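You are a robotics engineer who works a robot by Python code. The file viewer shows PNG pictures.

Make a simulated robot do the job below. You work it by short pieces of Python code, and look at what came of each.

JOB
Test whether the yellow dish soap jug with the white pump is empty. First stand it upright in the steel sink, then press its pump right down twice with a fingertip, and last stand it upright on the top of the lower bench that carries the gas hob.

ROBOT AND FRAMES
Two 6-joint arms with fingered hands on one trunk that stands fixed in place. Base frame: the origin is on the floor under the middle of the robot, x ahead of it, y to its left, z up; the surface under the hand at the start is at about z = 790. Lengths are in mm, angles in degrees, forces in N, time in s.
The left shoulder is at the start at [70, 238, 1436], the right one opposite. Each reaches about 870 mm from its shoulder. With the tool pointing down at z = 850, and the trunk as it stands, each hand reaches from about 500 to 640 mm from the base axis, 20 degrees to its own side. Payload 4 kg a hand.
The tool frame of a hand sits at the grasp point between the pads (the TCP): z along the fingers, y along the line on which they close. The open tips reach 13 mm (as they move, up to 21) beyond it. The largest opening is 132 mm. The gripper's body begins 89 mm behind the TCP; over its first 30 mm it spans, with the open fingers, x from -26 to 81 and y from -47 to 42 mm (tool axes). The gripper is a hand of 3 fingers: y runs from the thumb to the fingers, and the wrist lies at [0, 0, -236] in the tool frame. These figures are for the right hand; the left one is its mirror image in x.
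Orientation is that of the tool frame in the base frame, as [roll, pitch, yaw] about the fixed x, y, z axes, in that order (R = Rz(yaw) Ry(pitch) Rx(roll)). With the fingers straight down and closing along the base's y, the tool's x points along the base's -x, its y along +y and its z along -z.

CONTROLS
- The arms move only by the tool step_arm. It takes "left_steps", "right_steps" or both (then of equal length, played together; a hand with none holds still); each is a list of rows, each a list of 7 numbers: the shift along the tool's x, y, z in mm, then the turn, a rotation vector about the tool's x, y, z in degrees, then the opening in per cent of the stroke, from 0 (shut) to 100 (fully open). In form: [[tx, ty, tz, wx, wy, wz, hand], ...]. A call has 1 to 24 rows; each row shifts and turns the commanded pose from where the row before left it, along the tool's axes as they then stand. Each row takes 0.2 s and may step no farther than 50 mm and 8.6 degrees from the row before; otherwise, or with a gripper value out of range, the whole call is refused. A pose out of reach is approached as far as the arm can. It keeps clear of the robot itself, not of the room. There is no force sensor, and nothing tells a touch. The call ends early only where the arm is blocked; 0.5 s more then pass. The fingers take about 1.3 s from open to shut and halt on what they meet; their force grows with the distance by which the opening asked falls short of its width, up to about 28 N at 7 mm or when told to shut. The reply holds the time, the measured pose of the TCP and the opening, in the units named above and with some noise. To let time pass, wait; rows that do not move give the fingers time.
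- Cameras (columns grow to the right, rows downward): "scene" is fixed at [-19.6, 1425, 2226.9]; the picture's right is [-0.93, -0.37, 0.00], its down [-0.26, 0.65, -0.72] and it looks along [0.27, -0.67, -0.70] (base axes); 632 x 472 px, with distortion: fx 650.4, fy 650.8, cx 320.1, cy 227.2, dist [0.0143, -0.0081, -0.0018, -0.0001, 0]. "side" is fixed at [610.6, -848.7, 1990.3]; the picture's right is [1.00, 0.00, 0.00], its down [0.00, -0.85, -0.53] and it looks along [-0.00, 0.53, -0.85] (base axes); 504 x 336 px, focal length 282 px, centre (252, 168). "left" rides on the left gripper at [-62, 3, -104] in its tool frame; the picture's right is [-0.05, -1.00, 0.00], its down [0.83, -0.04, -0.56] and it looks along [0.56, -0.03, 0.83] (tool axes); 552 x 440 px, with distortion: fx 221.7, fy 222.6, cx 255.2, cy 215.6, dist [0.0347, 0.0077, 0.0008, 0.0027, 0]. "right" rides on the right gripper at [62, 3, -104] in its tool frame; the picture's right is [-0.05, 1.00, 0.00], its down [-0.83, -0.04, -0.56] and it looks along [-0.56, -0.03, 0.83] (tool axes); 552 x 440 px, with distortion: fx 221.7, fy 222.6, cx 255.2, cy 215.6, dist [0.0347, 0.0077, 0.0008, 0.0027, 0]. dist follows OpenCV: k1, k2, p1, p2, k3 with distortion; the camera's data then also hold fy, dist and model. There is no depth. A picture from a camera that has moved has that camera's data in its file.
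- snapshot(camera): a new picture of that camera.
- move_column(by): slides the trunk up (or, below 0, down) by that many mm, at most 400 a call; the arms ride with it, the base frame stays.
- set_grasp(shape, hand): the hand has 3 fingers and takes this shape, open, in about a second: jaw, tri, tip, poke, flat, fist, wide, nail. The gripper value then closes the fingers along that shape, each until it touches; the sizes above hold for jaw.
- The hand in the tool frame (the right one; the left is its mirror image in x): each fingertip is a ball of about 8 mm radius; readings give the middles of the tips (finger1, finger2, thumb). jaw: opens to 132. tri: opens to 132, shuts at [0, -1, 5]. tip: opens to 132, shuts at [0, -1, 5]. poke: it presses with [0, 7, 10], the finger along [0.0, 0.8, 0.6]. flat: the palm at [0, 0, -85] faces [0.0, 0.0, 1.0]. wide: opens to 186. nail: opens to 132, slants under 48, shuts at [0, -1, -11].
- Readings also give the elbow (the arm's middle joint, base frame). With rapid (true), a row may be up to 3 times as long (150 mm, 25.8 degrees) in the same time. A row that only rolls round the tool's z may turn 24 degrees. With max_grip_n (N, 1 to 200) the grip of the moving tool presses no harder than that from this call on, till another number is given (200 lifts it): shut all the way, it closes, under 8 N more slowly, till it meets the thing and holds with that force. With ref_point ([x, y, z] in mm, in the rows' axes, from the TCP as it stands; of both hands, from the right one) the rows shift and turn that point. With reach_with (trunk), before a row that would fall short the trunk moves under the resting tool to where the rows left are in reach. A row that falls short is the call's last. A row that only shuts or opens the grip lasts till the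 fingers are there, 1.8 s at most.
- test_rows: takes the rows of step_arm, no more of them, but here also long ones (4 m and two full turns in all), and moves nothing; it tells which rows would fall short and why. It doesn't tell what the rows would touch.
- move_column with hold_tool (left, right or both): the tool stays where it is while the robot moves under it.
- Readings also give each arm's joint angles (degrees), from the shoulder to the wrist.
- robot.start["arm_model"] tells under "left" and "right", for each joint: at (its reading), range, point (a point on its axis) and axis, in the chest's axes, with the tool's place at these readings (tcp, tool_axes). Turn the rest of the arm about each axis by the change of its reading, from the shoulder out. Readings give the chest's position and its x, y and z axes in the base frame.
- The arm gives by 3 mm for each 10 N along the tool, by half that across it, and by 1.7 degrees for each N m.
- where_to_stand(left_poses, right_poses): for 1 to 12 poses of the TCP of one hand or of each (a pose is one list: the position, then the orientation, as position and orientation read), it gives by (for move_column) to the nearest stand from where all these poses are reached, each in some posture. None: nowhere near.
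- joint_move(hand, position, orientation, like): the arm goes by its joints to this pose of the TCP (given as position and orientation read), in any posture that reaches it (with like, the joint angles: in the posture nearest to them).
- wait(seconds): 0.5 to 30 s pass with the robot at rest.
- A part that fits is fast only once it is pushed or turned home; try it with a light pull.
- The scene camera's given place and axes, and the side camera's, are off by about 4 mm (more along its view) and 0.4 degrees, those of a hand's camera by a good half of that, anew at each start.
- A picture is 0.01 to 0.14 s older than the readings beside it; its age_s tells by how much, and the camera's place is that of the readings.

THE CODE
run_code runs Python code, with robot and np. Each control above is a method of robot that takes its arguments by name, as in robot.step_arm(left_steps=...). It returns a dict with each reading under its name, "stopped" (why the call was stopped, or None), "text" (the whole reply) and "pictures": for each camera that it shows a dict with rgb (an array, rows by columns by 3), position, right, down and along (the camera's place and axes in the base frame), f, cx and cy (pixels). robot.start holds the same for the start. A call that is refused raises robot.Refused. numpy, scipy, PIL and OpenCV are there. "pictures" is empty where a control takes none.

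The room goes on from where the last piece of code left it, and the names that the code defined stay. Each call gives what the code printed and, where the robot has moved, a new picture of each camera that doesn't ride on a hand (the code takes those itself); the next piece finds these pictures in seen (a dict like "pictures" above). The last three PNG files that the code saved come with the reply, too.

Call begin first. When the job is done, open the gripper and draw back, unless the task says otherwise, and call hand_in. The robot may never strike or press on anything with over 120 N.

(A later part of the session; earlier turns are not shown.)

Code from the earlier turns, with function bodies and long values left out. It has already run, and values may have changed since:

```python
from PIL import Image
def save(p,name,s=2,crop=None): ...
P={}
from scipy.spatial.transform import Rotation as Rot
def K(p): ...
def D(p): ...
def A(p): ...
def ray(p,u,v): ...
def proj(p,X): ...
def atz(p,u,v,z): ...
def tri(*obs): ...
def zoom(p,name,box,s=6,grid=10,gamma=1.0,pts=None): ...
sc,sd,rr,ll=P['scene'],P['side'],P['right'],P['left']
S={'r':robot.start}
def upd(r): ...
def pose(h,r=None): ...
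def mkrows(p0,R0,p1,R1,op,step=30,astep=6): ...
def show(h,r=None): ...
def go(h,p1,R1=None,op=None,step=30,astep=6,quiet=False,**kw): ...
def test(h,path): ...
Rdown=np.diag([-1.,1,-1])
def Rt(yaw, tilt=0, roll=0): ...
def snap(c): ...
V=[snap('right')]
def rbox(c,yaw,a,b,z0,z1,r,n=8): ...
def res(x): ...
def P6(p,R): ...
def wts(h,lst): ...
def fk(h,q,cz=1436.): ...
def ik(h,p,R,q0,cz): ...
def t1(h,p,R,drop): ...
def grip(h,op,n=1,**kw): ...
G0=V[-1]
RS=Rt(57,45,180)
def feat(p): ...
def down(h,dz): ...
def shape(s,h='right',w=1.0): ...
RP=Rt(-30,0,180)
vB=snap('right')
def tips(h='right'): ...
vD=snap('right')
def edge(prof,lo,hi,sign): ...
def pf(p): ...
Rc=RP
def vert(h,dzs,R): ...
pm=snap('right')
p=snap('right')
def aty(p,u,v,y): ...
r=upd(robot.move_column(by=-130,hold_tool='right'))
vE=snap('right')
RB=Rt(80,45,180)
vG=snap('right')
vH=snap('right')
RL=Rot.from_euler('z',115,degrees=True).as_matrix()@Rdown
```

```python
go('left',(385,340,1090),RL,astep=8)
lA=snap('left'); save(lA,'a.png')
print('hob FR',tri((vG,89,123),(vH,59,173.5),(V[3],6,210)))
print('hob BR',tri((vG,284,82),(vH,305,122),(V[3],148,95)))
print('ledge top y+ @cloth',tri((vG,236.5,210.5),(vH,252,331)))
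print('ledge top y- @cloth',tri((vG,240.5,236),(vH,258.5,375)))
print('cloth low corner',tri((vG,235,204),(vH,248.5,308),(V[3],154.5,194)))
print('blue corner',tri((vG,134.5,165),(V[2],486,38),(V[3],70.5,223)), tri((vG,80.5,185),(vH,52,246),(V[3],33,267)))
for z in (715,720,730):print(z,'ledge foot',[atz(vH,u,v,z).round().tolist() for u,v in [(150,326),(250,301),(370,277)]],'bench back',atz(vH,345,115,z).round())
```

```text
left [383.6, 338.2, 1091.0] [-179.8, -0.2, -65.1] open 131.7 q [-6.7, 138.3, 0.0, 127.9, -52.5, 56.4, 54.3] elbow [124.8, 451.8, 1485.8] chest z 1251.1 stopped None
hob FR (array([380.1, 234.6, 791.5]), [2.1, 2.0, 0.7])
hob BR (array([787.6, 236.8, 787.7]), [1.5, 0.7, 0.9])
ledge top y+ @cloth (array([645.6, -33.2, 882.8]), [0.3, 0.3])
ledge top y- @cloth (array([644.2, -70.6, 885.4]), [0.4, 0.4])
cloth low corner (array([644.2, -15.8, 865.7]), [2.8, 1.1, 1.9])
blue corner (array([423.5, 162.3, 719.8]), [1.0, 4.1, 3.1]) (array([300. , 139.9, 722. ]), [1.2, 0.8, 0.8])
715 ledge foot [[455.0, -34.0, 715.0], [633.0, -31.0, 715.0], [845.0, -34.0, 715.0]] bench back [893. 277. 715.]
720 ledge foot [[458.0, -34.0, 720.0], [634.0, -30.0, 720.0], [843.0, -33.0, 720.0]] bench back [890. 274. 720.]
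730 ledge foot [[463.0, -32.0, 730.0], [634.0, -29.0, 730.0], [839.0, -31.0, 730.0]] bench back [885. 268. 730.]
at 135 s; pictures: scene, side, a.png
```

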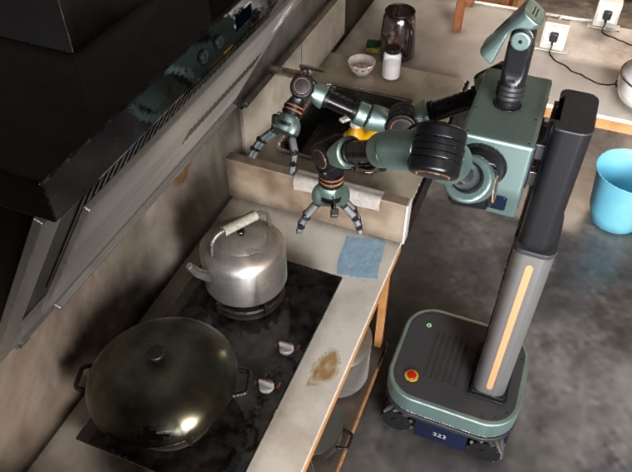

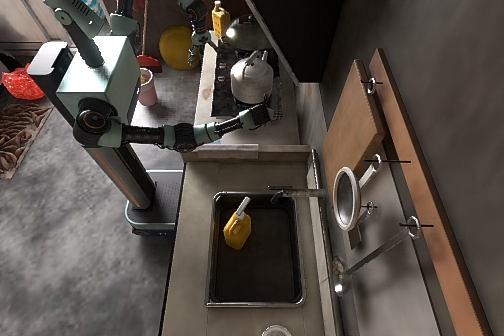

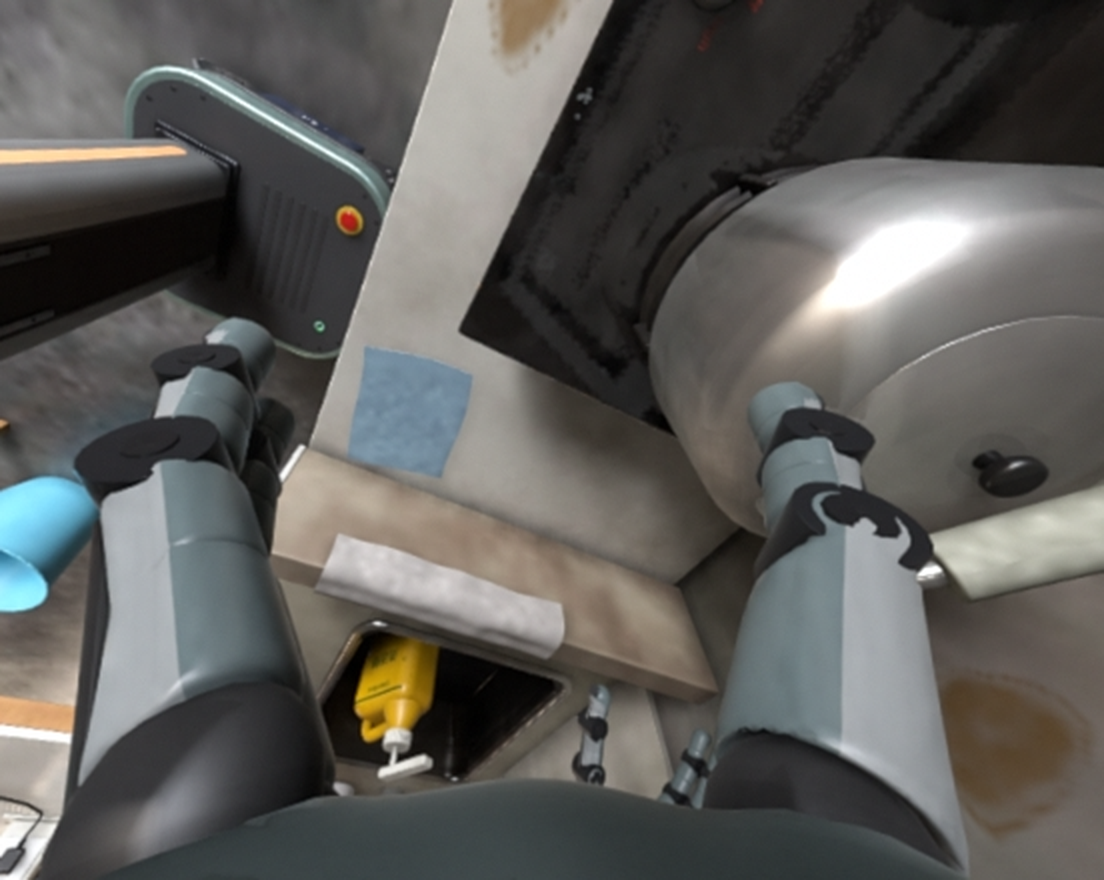

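```python
go('right',(670,-80,1075),RB,quiet=True)
go('right',(580,-220,1075),Rt(60,45,180),quiet=True)
go('right',(516,-471,1020),RS,quiet=True)
go('right',(530,-448,880),RS,step=20,op=92)
go('right',(544,-426,835),RS,step=10,quiet=True)
go('right',(545.5,-425.5,813),RS,step=8)
p=snap('right'); print(feat(p),feat(G0)); save(p,'a.png')
```

```text
right [527.4, -447.8, 877.9] [-180.0, -45.1, 56.9] open 119.9 q [9.9, 52.9, 0.0, 73.4, 95.3, -75.8, 13.9] elbow [131.3, -494.8, 1067.6] chest z 1251.0 stopped None
right [543.7, -425.8, 812.6] [179.5, -44.8, 57.4] open 119.9 q [14.4, 42.4, 0.0, 64.6, 85.4, -75.0, 7.9] elbow [158.7, -450.8, 1032.6] chest z 1251.0 stopped None
(101.8, 305.8) (92.8, 307.0)
at 145 s; pictures: scene, side, a.png
```

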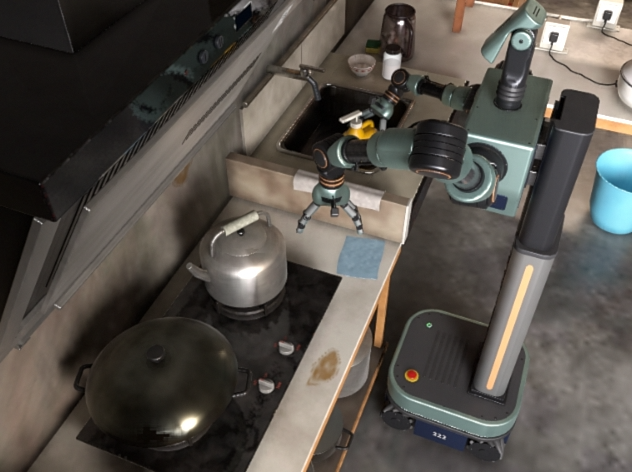

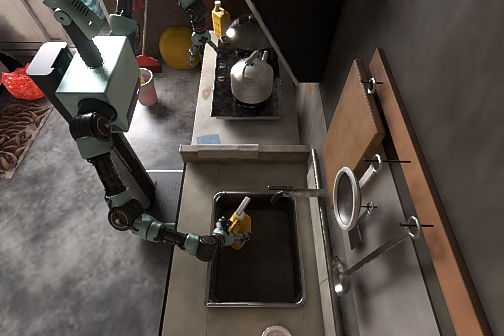

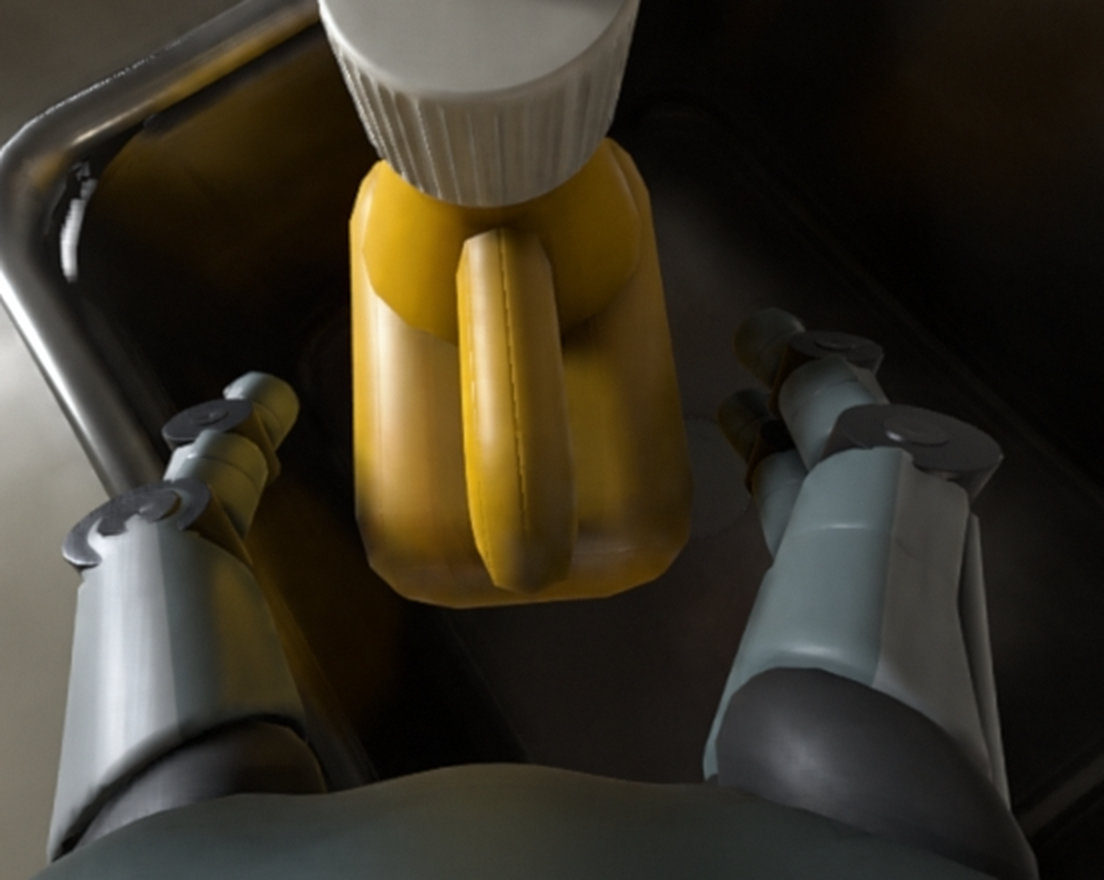

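```python
t=RS.T@np.array([0,0,-3.])+np.array([0,2,0])
r=upd(robot.step_arm(right_steps=[[*map(float,t),0,0,0,92],[0,0,0,0,0,0,92]])); show('right'); print(feat(snap('right')))
grip('right',70,1); grip('right',0,3)
G1=snap('right'); print(feat(G1)); pG2,_=pose('right')
r=vert('right',[4,5,5,6,0],RS); r=upd(robot.wait(seconds=.5)); show('right')
p=snap('right'); print(feat(p)); save(p,'a.png')
zoom(snap('left'),'b.png',(150,290,300,400),6,gamma=.8)
```

```text
right [545.7, -426.2, 810.3] [179.6, -44.8, 57.4] open 119.9 q [15.0, 42.1, 0.0, 63.5, 85.0, -75.2, 7.3] elbow [159.0, -452.7, 1031.8] chest z 1251.0 stopped None
(96.2, 306.2)
right [545.7, -426.1, 810.7] [179.5, -44.8, 57.4] open 90.4 q [15.0, 42.1, 0.0, 63.6, 85.0, -75.1, 7.3] elbow [158.9, -454.2, 1027.1] chest z 1251.0 stopped None
[[11.9, 54.3, 5.3], [-12.2, 54.3, 6.1], [-0.9, -55.1, 3.6]]
right [546.0, -426.1, 810.4] [179.6, -44.7, 57.4] open 78.0 q [15.1, 42.0, 0.0, 63.3, 85.0, -75.3, 7.1] elbow [160.5, -451.8, 1027.9] chest z 1251.0 stopped None
[[11.8, 46.3, 4.6], [-11.9, 48.1, 5.5], [0.0, -48.4, 4.8]]
(97.1, 306.9)
right [546.8, -426.5, 830.1] [179.8, -44.5, 57.2] open 78.0 q [14.3, 44.0, 0.0, 67.4, 85.9, -75.9, 10.8] elbow [154.6, -457.5, 1036.2] chest z 1250.5 stopped None
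(95.4, 307.2)
at 152 s; pictures: scene, side, a.png, b.png
```

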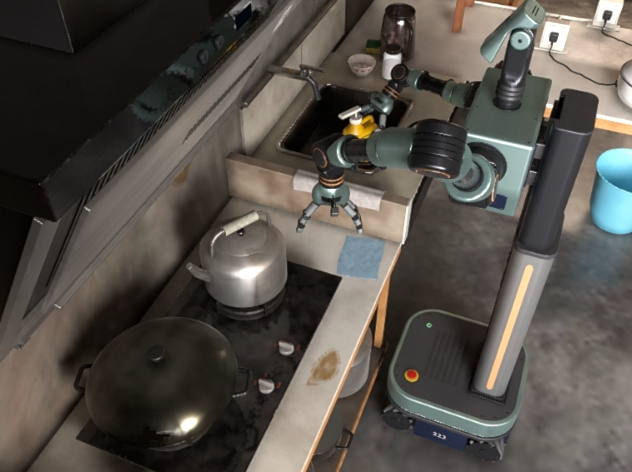

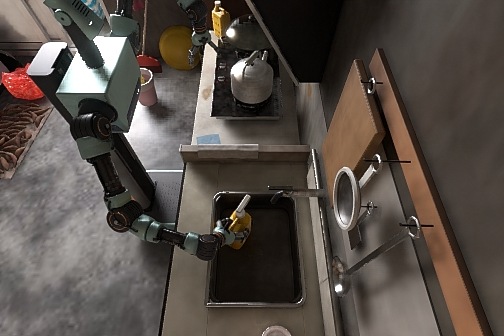

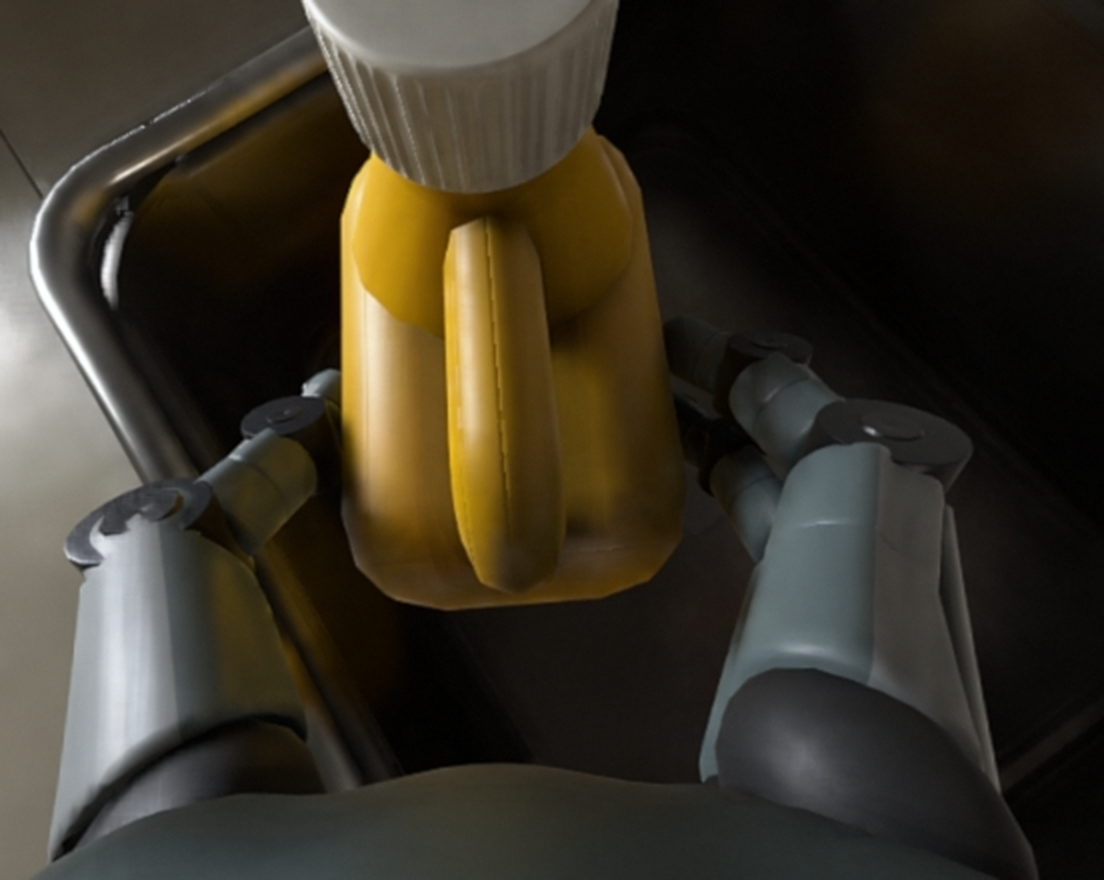

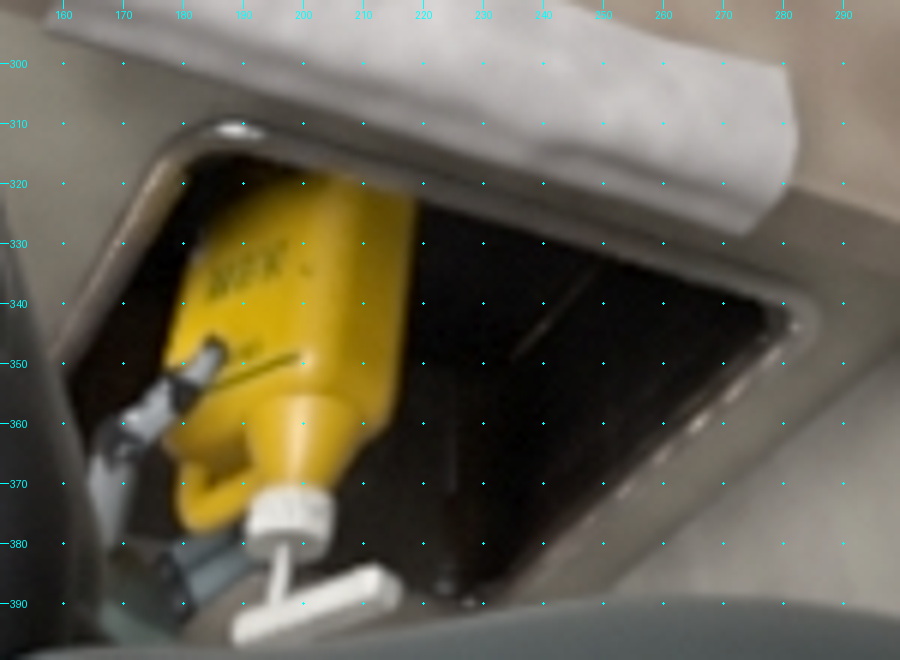

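```python
path=[((545,-426,1000),RS),((550,-390,1085),RS),((575,-225,1085),Rt(62,45,180)),((672,-80,1085),RB),((678,68,1085),RB),((678,68,876),RB)]
r=test('right',path)
if 'every row' in r['text']:
    for p_,R_ in path[:3]:
        go('right',p_,R_,step=18,astep=4); print(feat(snap('right')))
save(snap('right'),'a.png')
```

```text
every row is in reach
right fingertips at the last pose, as now bent (base frame): [[725.0, 72.0, 883.0], [724.0, 55.0, 866.0], [630.0, 79.0, 875.0]]
right [545.4, -424.5, 1000.7] [-179.9, -44.9, 56.9] open 78.0 q [16.4, 60.3, 0.0, 85.5, 98.0, -80.8, 30.6] elbow [142.7, -516.8, 1105.3] chest z 1250.5 stopped None
(94.9, 300.3)
right [549.2, -393.6, 1082.5] [-179.7, -45.2, 56.7] open 78.0 q [25.4, 60.8, 0.0, 92.4, 97.3, -87.0, 43.1] elbow [163.2, -518.2, 1124.9] chest z 1250.5 stopped None
(94.7, 299.7)
right [574.3, -222.6, 1086.9] [179.5, -44.9, 62.6] open 78.0 q [35.7, 28.6, 0.0, 103.4, 69.9, -102.9, 55.7] elbow [260.2, -392.2, 1040.6] chest z 1251.1 stopped None
(94.2, 299.4)
at 159 s; pictures: scene, side, a.png
```

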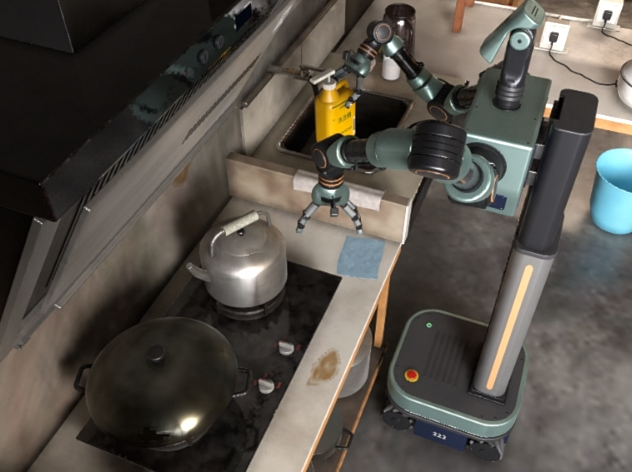

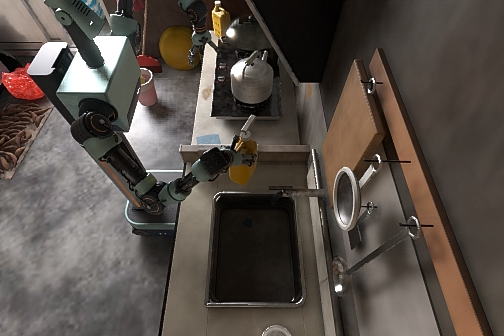

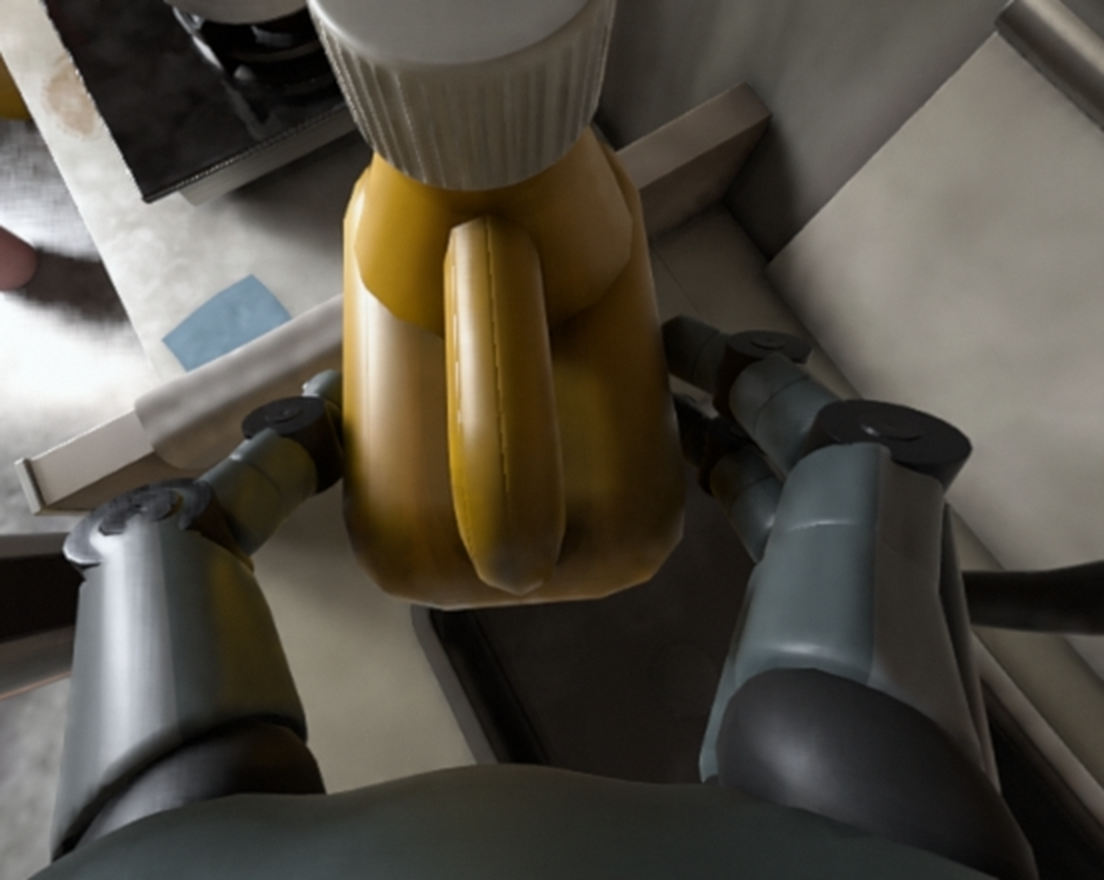

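```python
for p_,R_ in path[3:5]:
    go('right',p_,R_,step=18,astep=4); print(feat(snap('right')))
go('right',(678,68,1000),RB,step=15)
save(snap('right'),'a.png'); save(snap('left'),'b.png')
```

```text
right [671.4, -80.5, 1084.1] [179.7, -45.4, 80.3] open 78.0 q [57.5, 1.1, 0.0, 66.0, 47.8, -106.7, 30.4] elbow [354.8, -244.8, 1103.1] chest z 1251.6 stopped None
(94.0, 304.1)
right [677.9, 68.8, 1085.1] [-180.0, -44.9, 79.9] open 77.8 q [61.8, -15.5, 0.0, 55.8, 33.8, -96.9, 33.2] elbow [357.5, -149.7, 1132.0] chest z 1250.9 stopped None
(93.9, 302.7)
right [677.0, 66.6, 999.8] [-179.5, -45.0, 79.6] open 77.8 q [54.6, -14.9, 0.0, 53.3, 33.0, -90.2, 26.7] elbow [338.8, -157.0, 1097.6] chest z 1250.9 stopped None
at 167 s; pictures: scene, side, a.png, b.png
```

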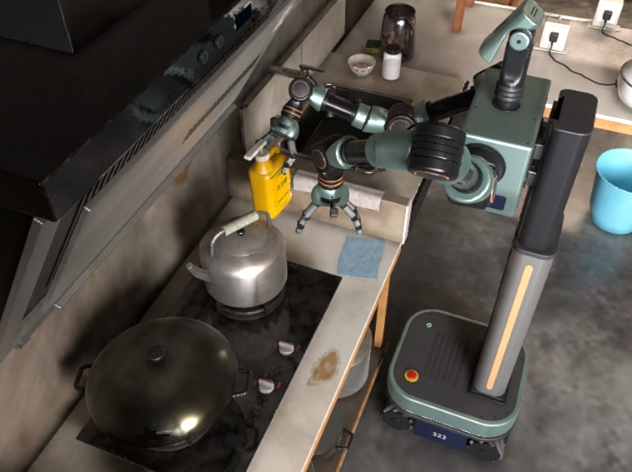

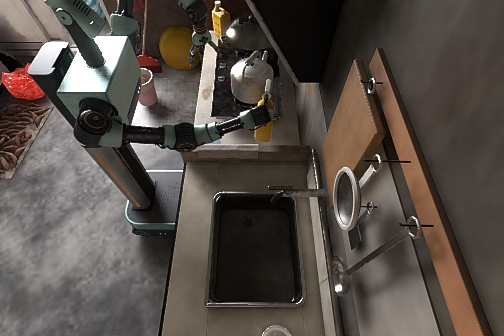

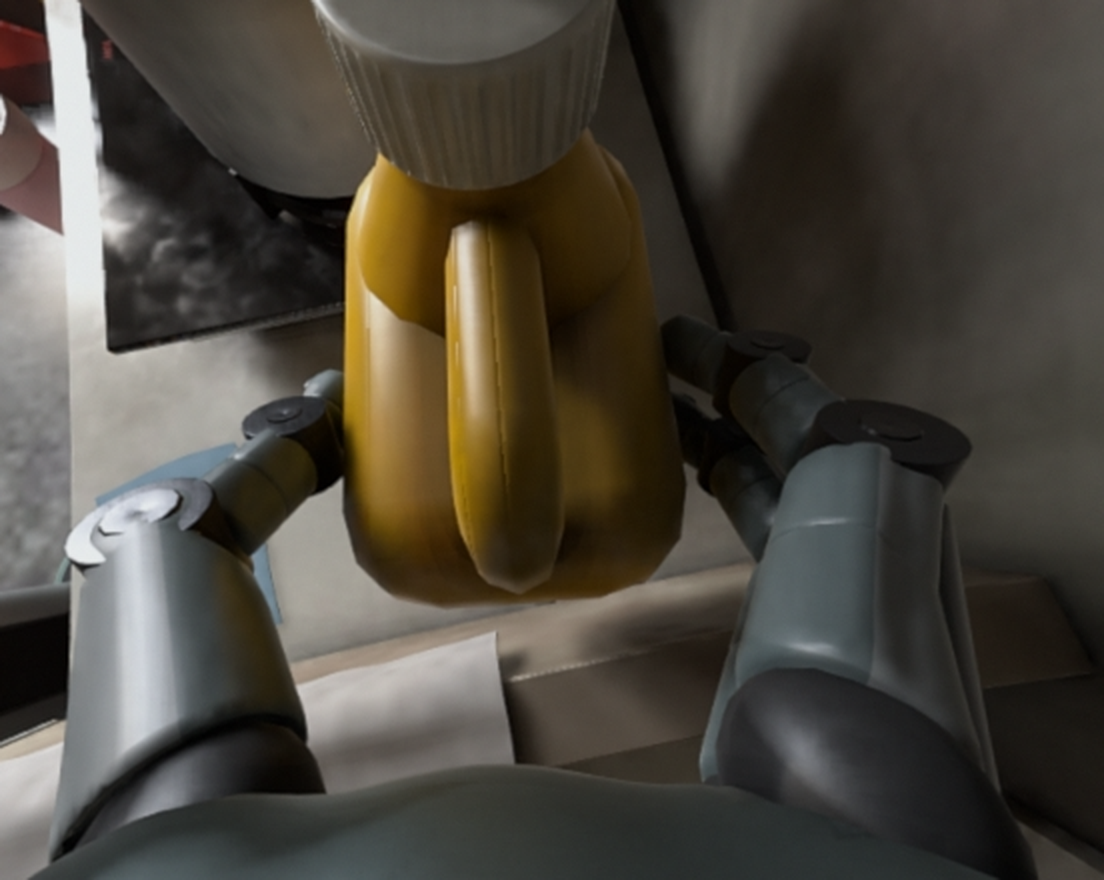

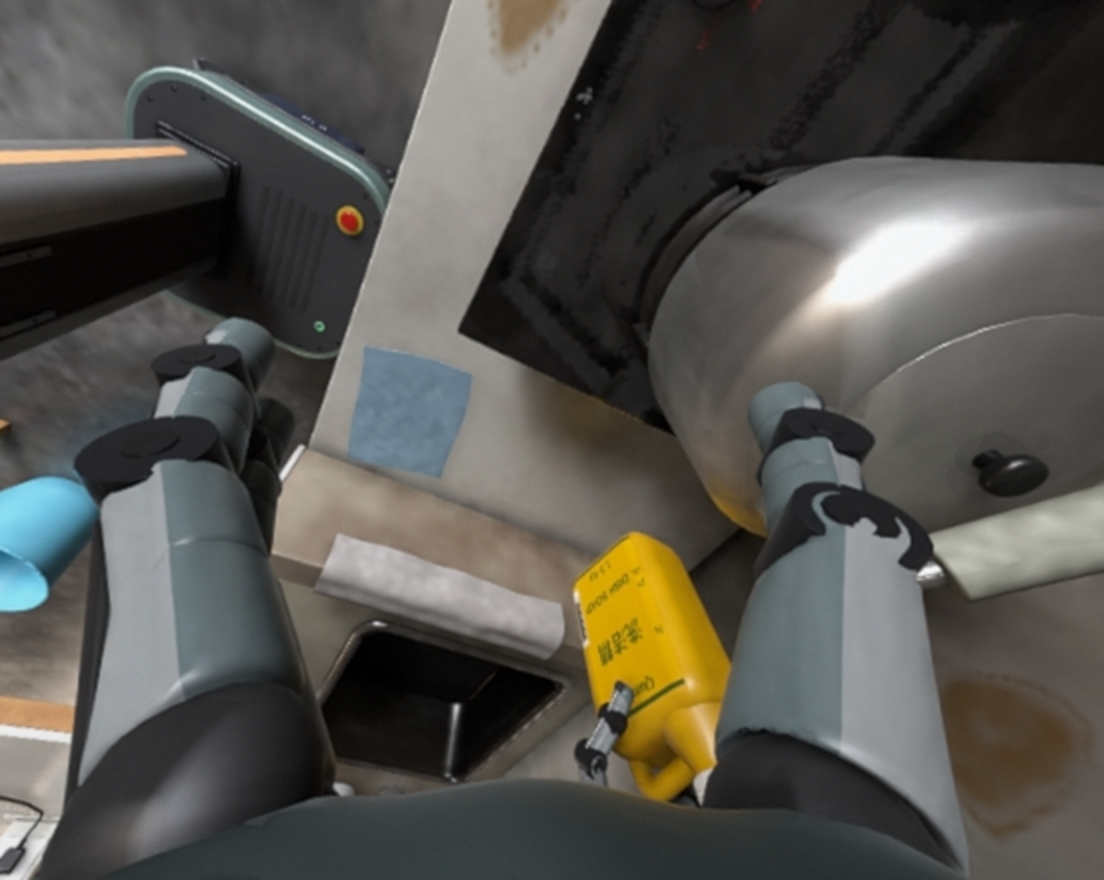

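```python
go('right',(678,68,930),RB,step=12,quiet=True)
go('right',(678,68,900),RB,step=8)
f0=feat(snap('right')); o0=S['r']['right_orientation']; print(f0)
for i in range(10):
    r=vert('right',[-3,0],RB); p=snap('right'); ff=feat(p); print(r['right_position'],r['right_orientation'],r['right_opening'],ff,r['stopped'])
    if abs(ff[0]-f0[0])>1.2 or abs(r['right_orientation'][1]-o0[1])>0.35 or r['stopped']: break
save(p,'a.png'); zoom(snap('left'),'b.png',(240,200,400,390),6,gamma=.8)
```

```text
right [676.8, 67.8, 898.1] [179.8, -45.0, 80.1] open 77.8 q [51.5, -13.9, 0.0, 40.7, 34.1, -77.6, 16.6] elbow [332.3, -159.9, 1080.6] chest z 1250.9 stopped None
(93.3, 300.4)
[676.6, 67.5, 895.0] [179.8, -45.0, 80.1] 77.8 (93.4, 300.3) None
[678.3, 67.1, 893.0] [179.9, -45.1, 80.2] 77.8 (93.7, 300.4) None
[677.3, 66.1, 890.6] [179.7, -45.0, 80.2] 77.8 (94.0, 300.6) None
[676.9, 65.7, 890.2] [179.6, -45.2, 80.3] 77.8 (96.2, 300.5) None
at 173 s; pictures: scene, side, a.png, b.png
```

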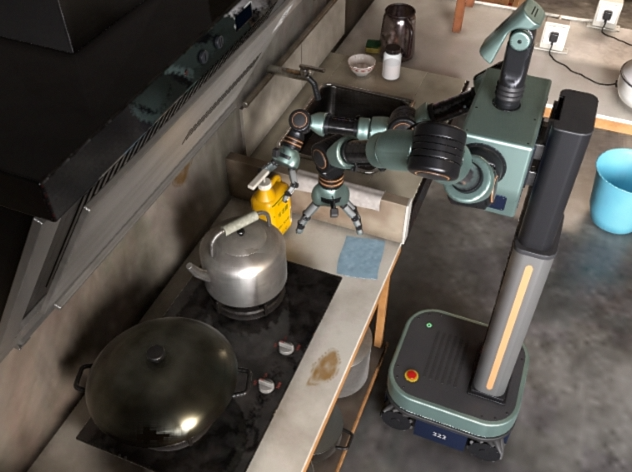

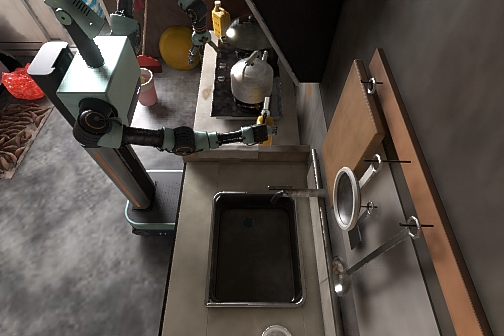

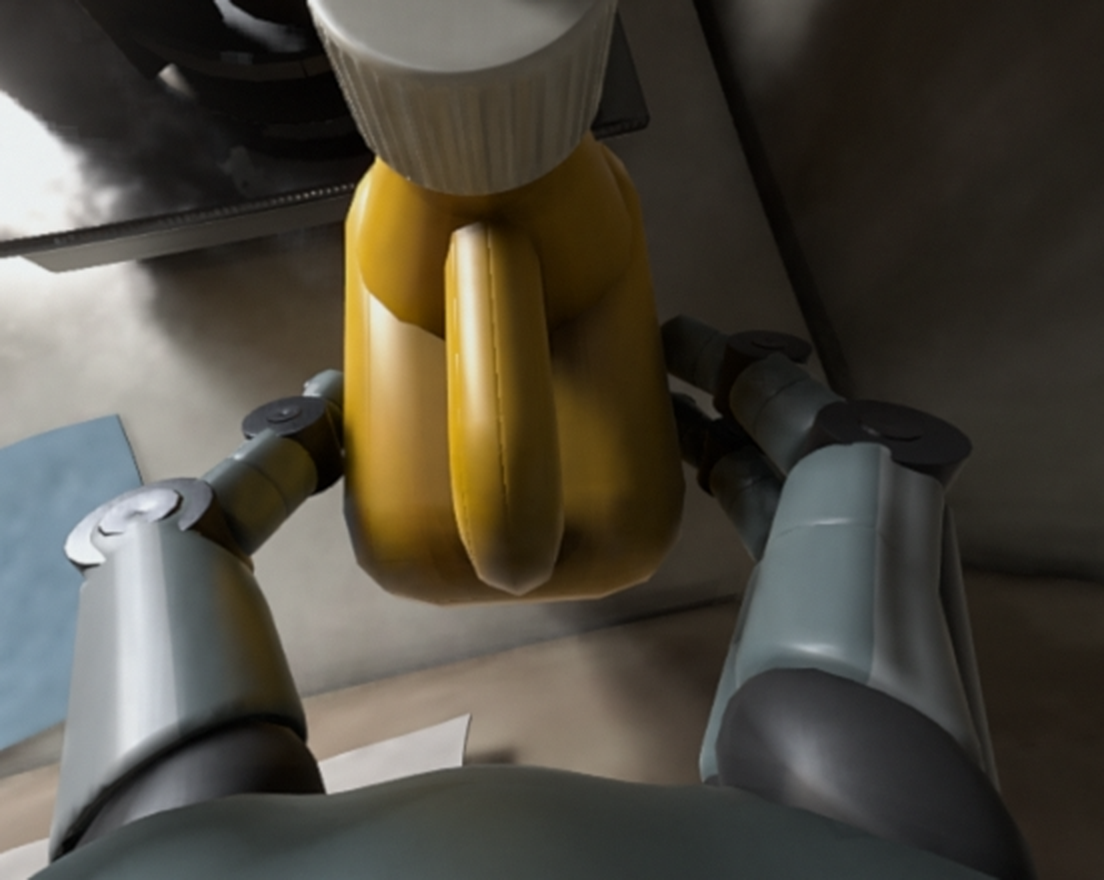

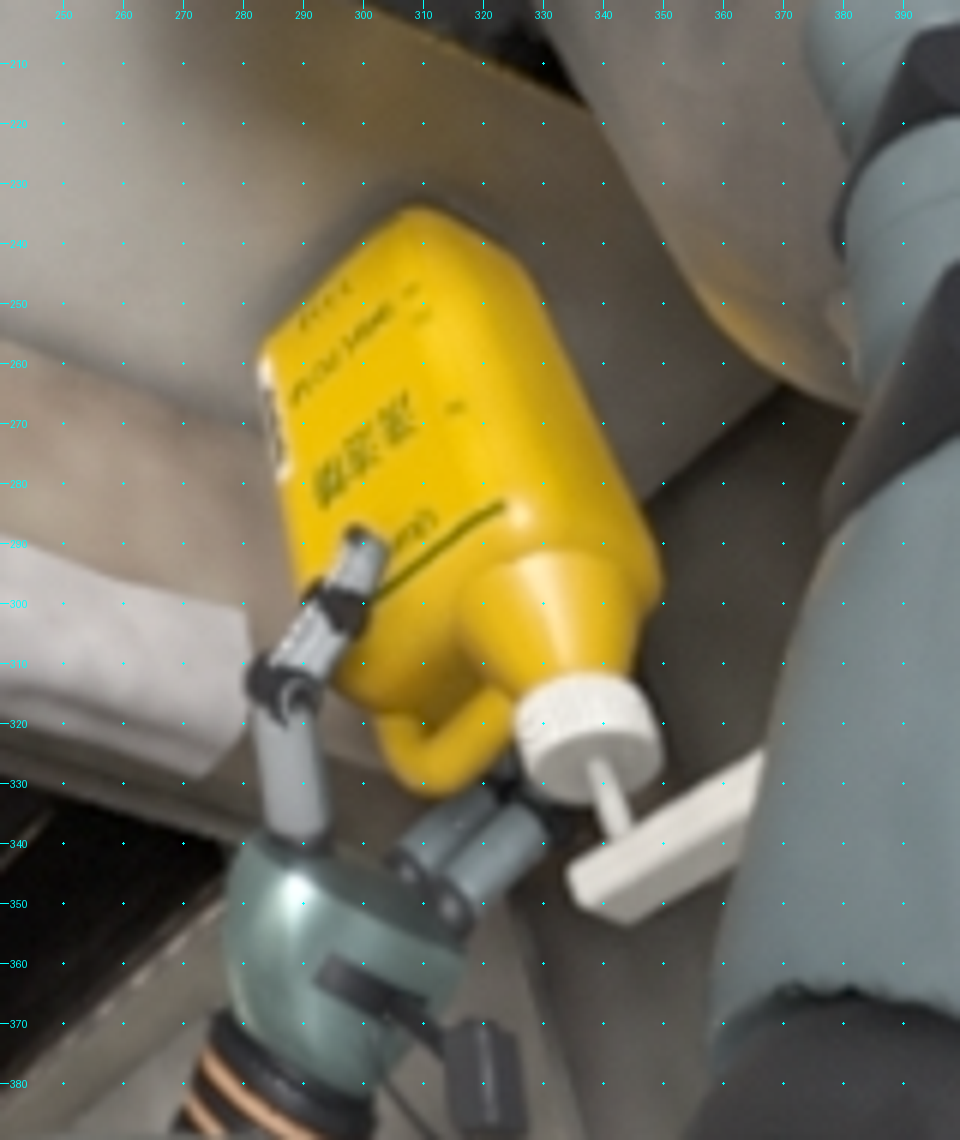

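```python
grip('right',72,1); grip('right',95,2)
p=snap('right'); print(feat(p))
go('right',(674,50,940),RB,step=10,quiet=True)
go('right',(665,0,1060),RB,step=20)
vI=snap('right'); save(vI,'a.png')
go('right',(590,-220,1120),Rt(55,45,180),op=100)
r=upd(robot.wait(seconds=2))
lB=snap('left'); save(lB,'b.png'); save(snap('scene'),'c.png')
```

```text
right [676.6, 66.3, 886.7] [-179.7, -44.9, 79.7] open 94.5 q [52.7, -13.5, 0.0, 36.3, 35.0, -75.3, 15.0] elbow [334.4, -162.7, 1084.9] chest z 1251.3 stopped None
[[12.3, 55.6, 6.1], [-12.2, 55.7, 5.0], [0.0, -57.3, 4.2]]
right [676.5, 66.3, 886.7] [-179.7, -44.9, 79.7] open 125.4 q [52.7, -13.5, 0.0, 36.3, 34.9, -75.3, 15.0] elbow [334.4, -162.7, 1084.9] chest z 1251.3 stopped None
[[11.5, 70.1, 5.1], [-11.7, 70.7, 5.0], [0.2, -71.2, 3.8]]
(97.9, 297.5)
right [664.4, 0.2, 1062.0] [-179.5, -45.1, 79.6] open 125.4 q [55.1, -8.5, 0.0, 65.2, 39.0, -102.0, 31.6] elbow [348.6, -192.8, 1092.9] chest z 1251.3 stopped None
right [591.7, -221.8, 1119.3] [179.6, -45.3, 55.2] open 131.8 q [40.4, 26.3, 0.0, 103.7, 64.6, -104.3, 63.1] elbow [277.5, -381.3, 1049.9] chest z 1251.5 stopped None
at 184 s; pictures: scene, side, a.png, b.png, c.png
```

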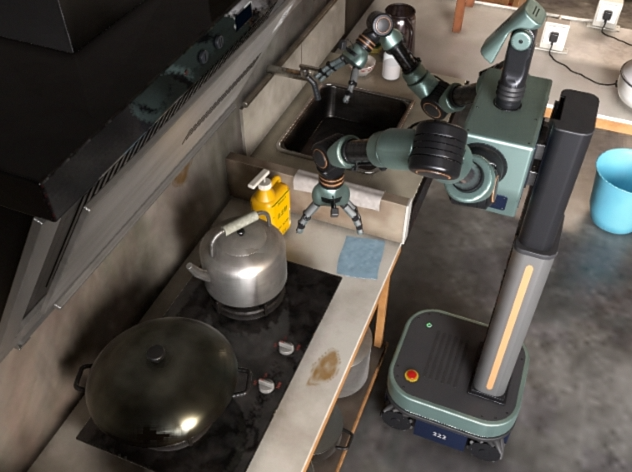

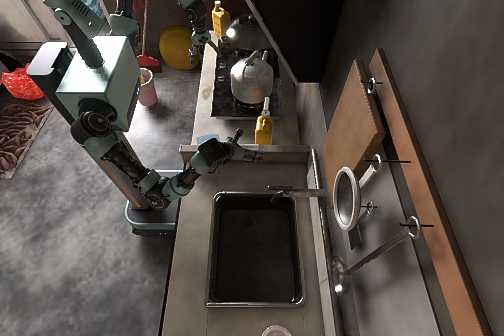

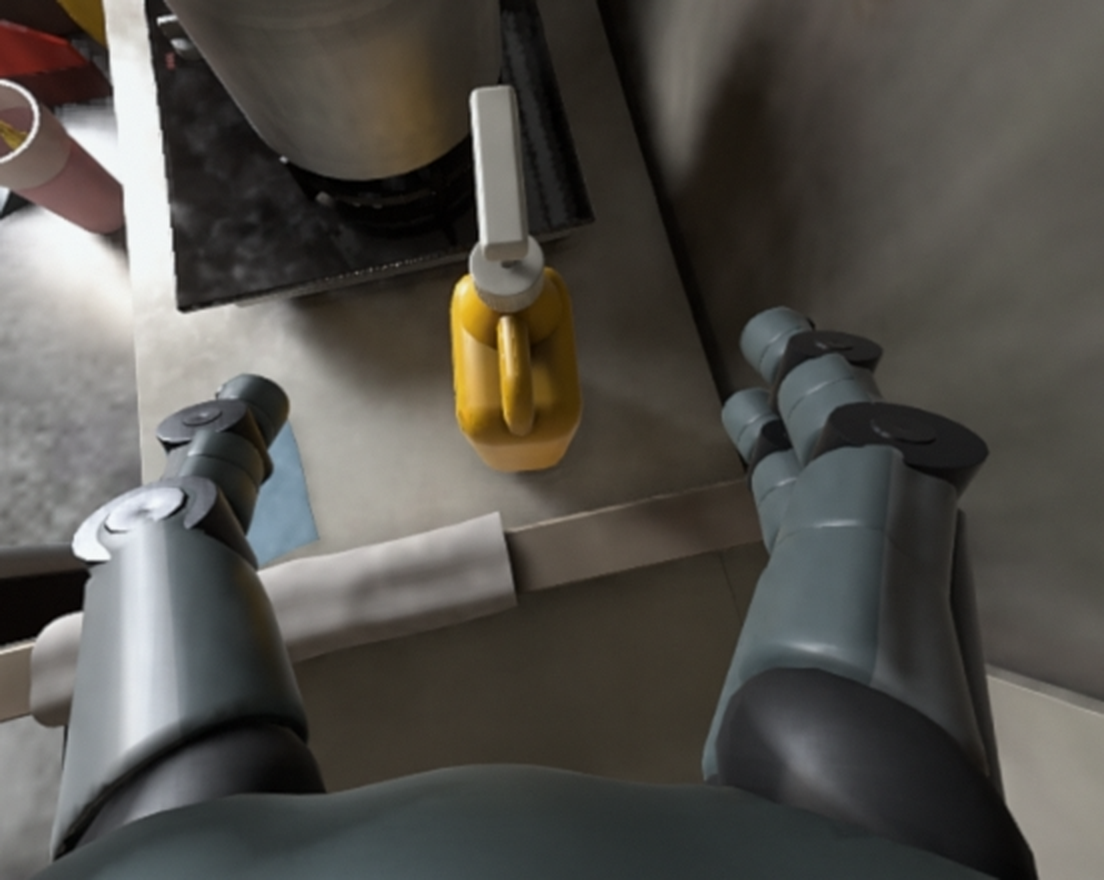

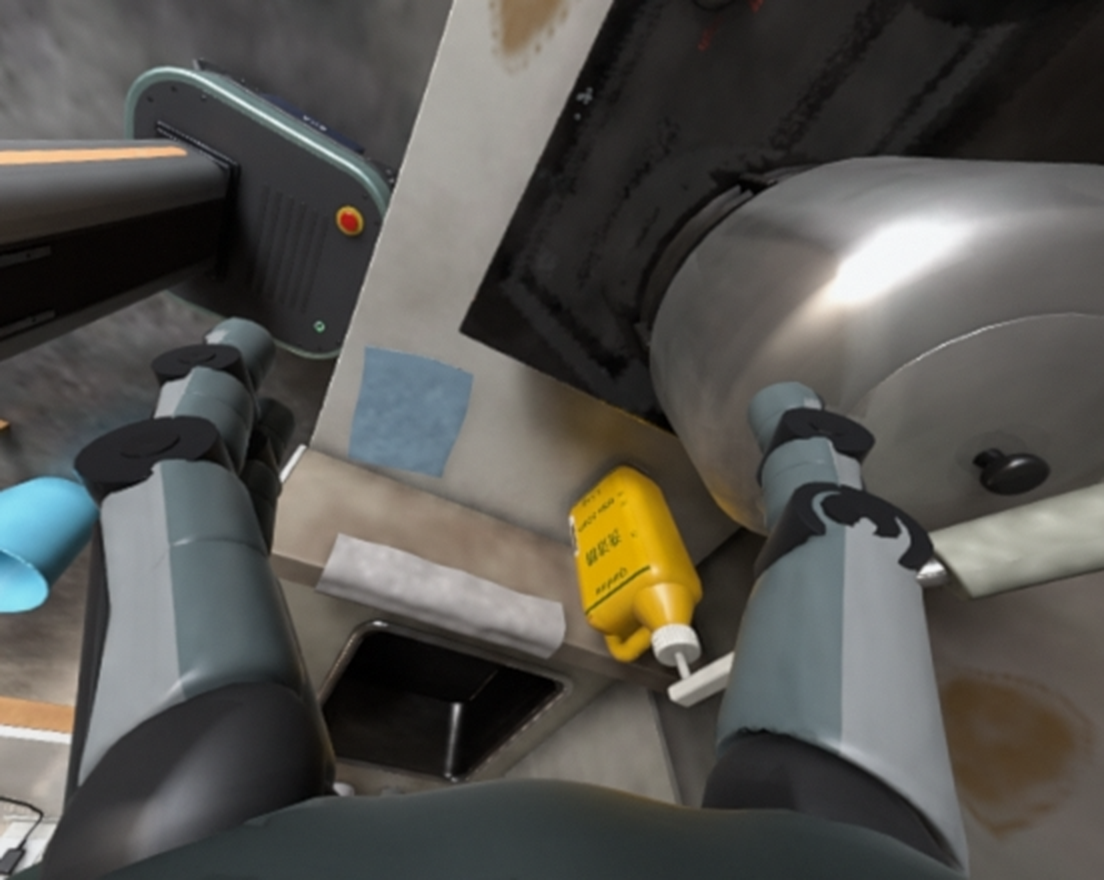

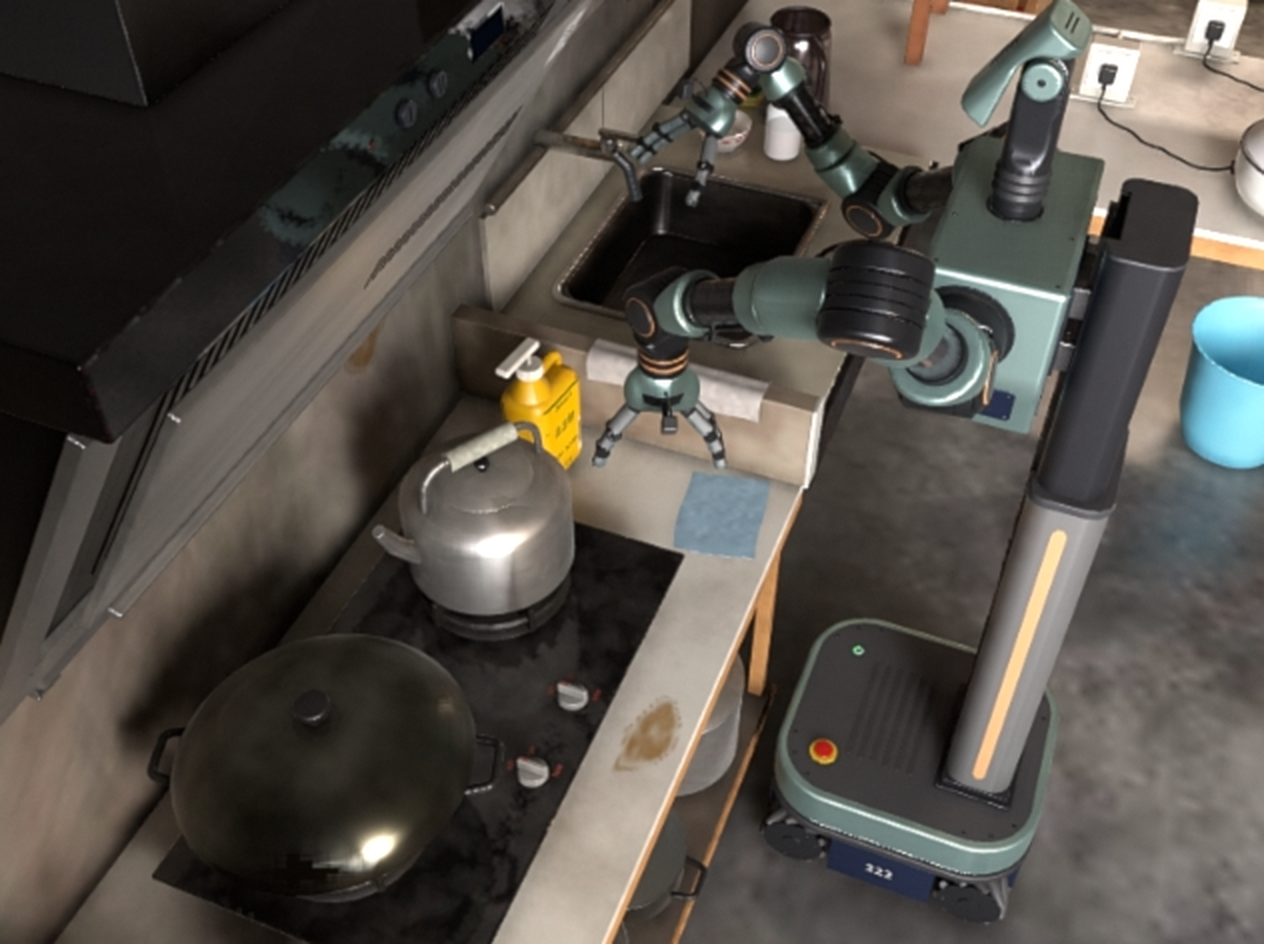

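```python
go('right',(560,-370,1000),Rt(50,45,180))
p=snap('right'); zoom(p,'a.png',(130,100,400,380),4,gamma=.5,grid=50,pts=[[600,-333,650]])
s1=snap('side')
a=np.hstack([np.asarray(P['side']['rgb'])[185:310,205:305],np.asarray(s1['rgb'])[185:310,205:305]])
a=(255*(a/255.)**.5).astype(np.uint8); Image.fromarray(a).resize((1200,750),Image.BICUBIC).save('b.png')
s2=seen['side']
a=np.hstack([np.asarray(P['side']['rgb'])[185:310,205:305],np.asarray(s2['rgb'])[185:310,205:305]])
a=(255*(a/255.)**.5).astype(np.uint8); Image.fromarray(a).resize((1200,750),Image.BICUBIC).save('c.png')
print(atz(sd,249,221,650))
```

```text
right [558.1, -367.2, 997.7] [-179.9, -45.1, 49.9] open 131.8 q [13.7, 56.1, 0.0, 97.4, 88.2, -74.1, 47.0] elbow [141.8, -504.9, 1088.0] chest z 1252.2 stopped None
[ 593.66432914 -329.30799063  650.        ]
at 186 s; pictures: scene, side, a.png, b.png, c.png
```

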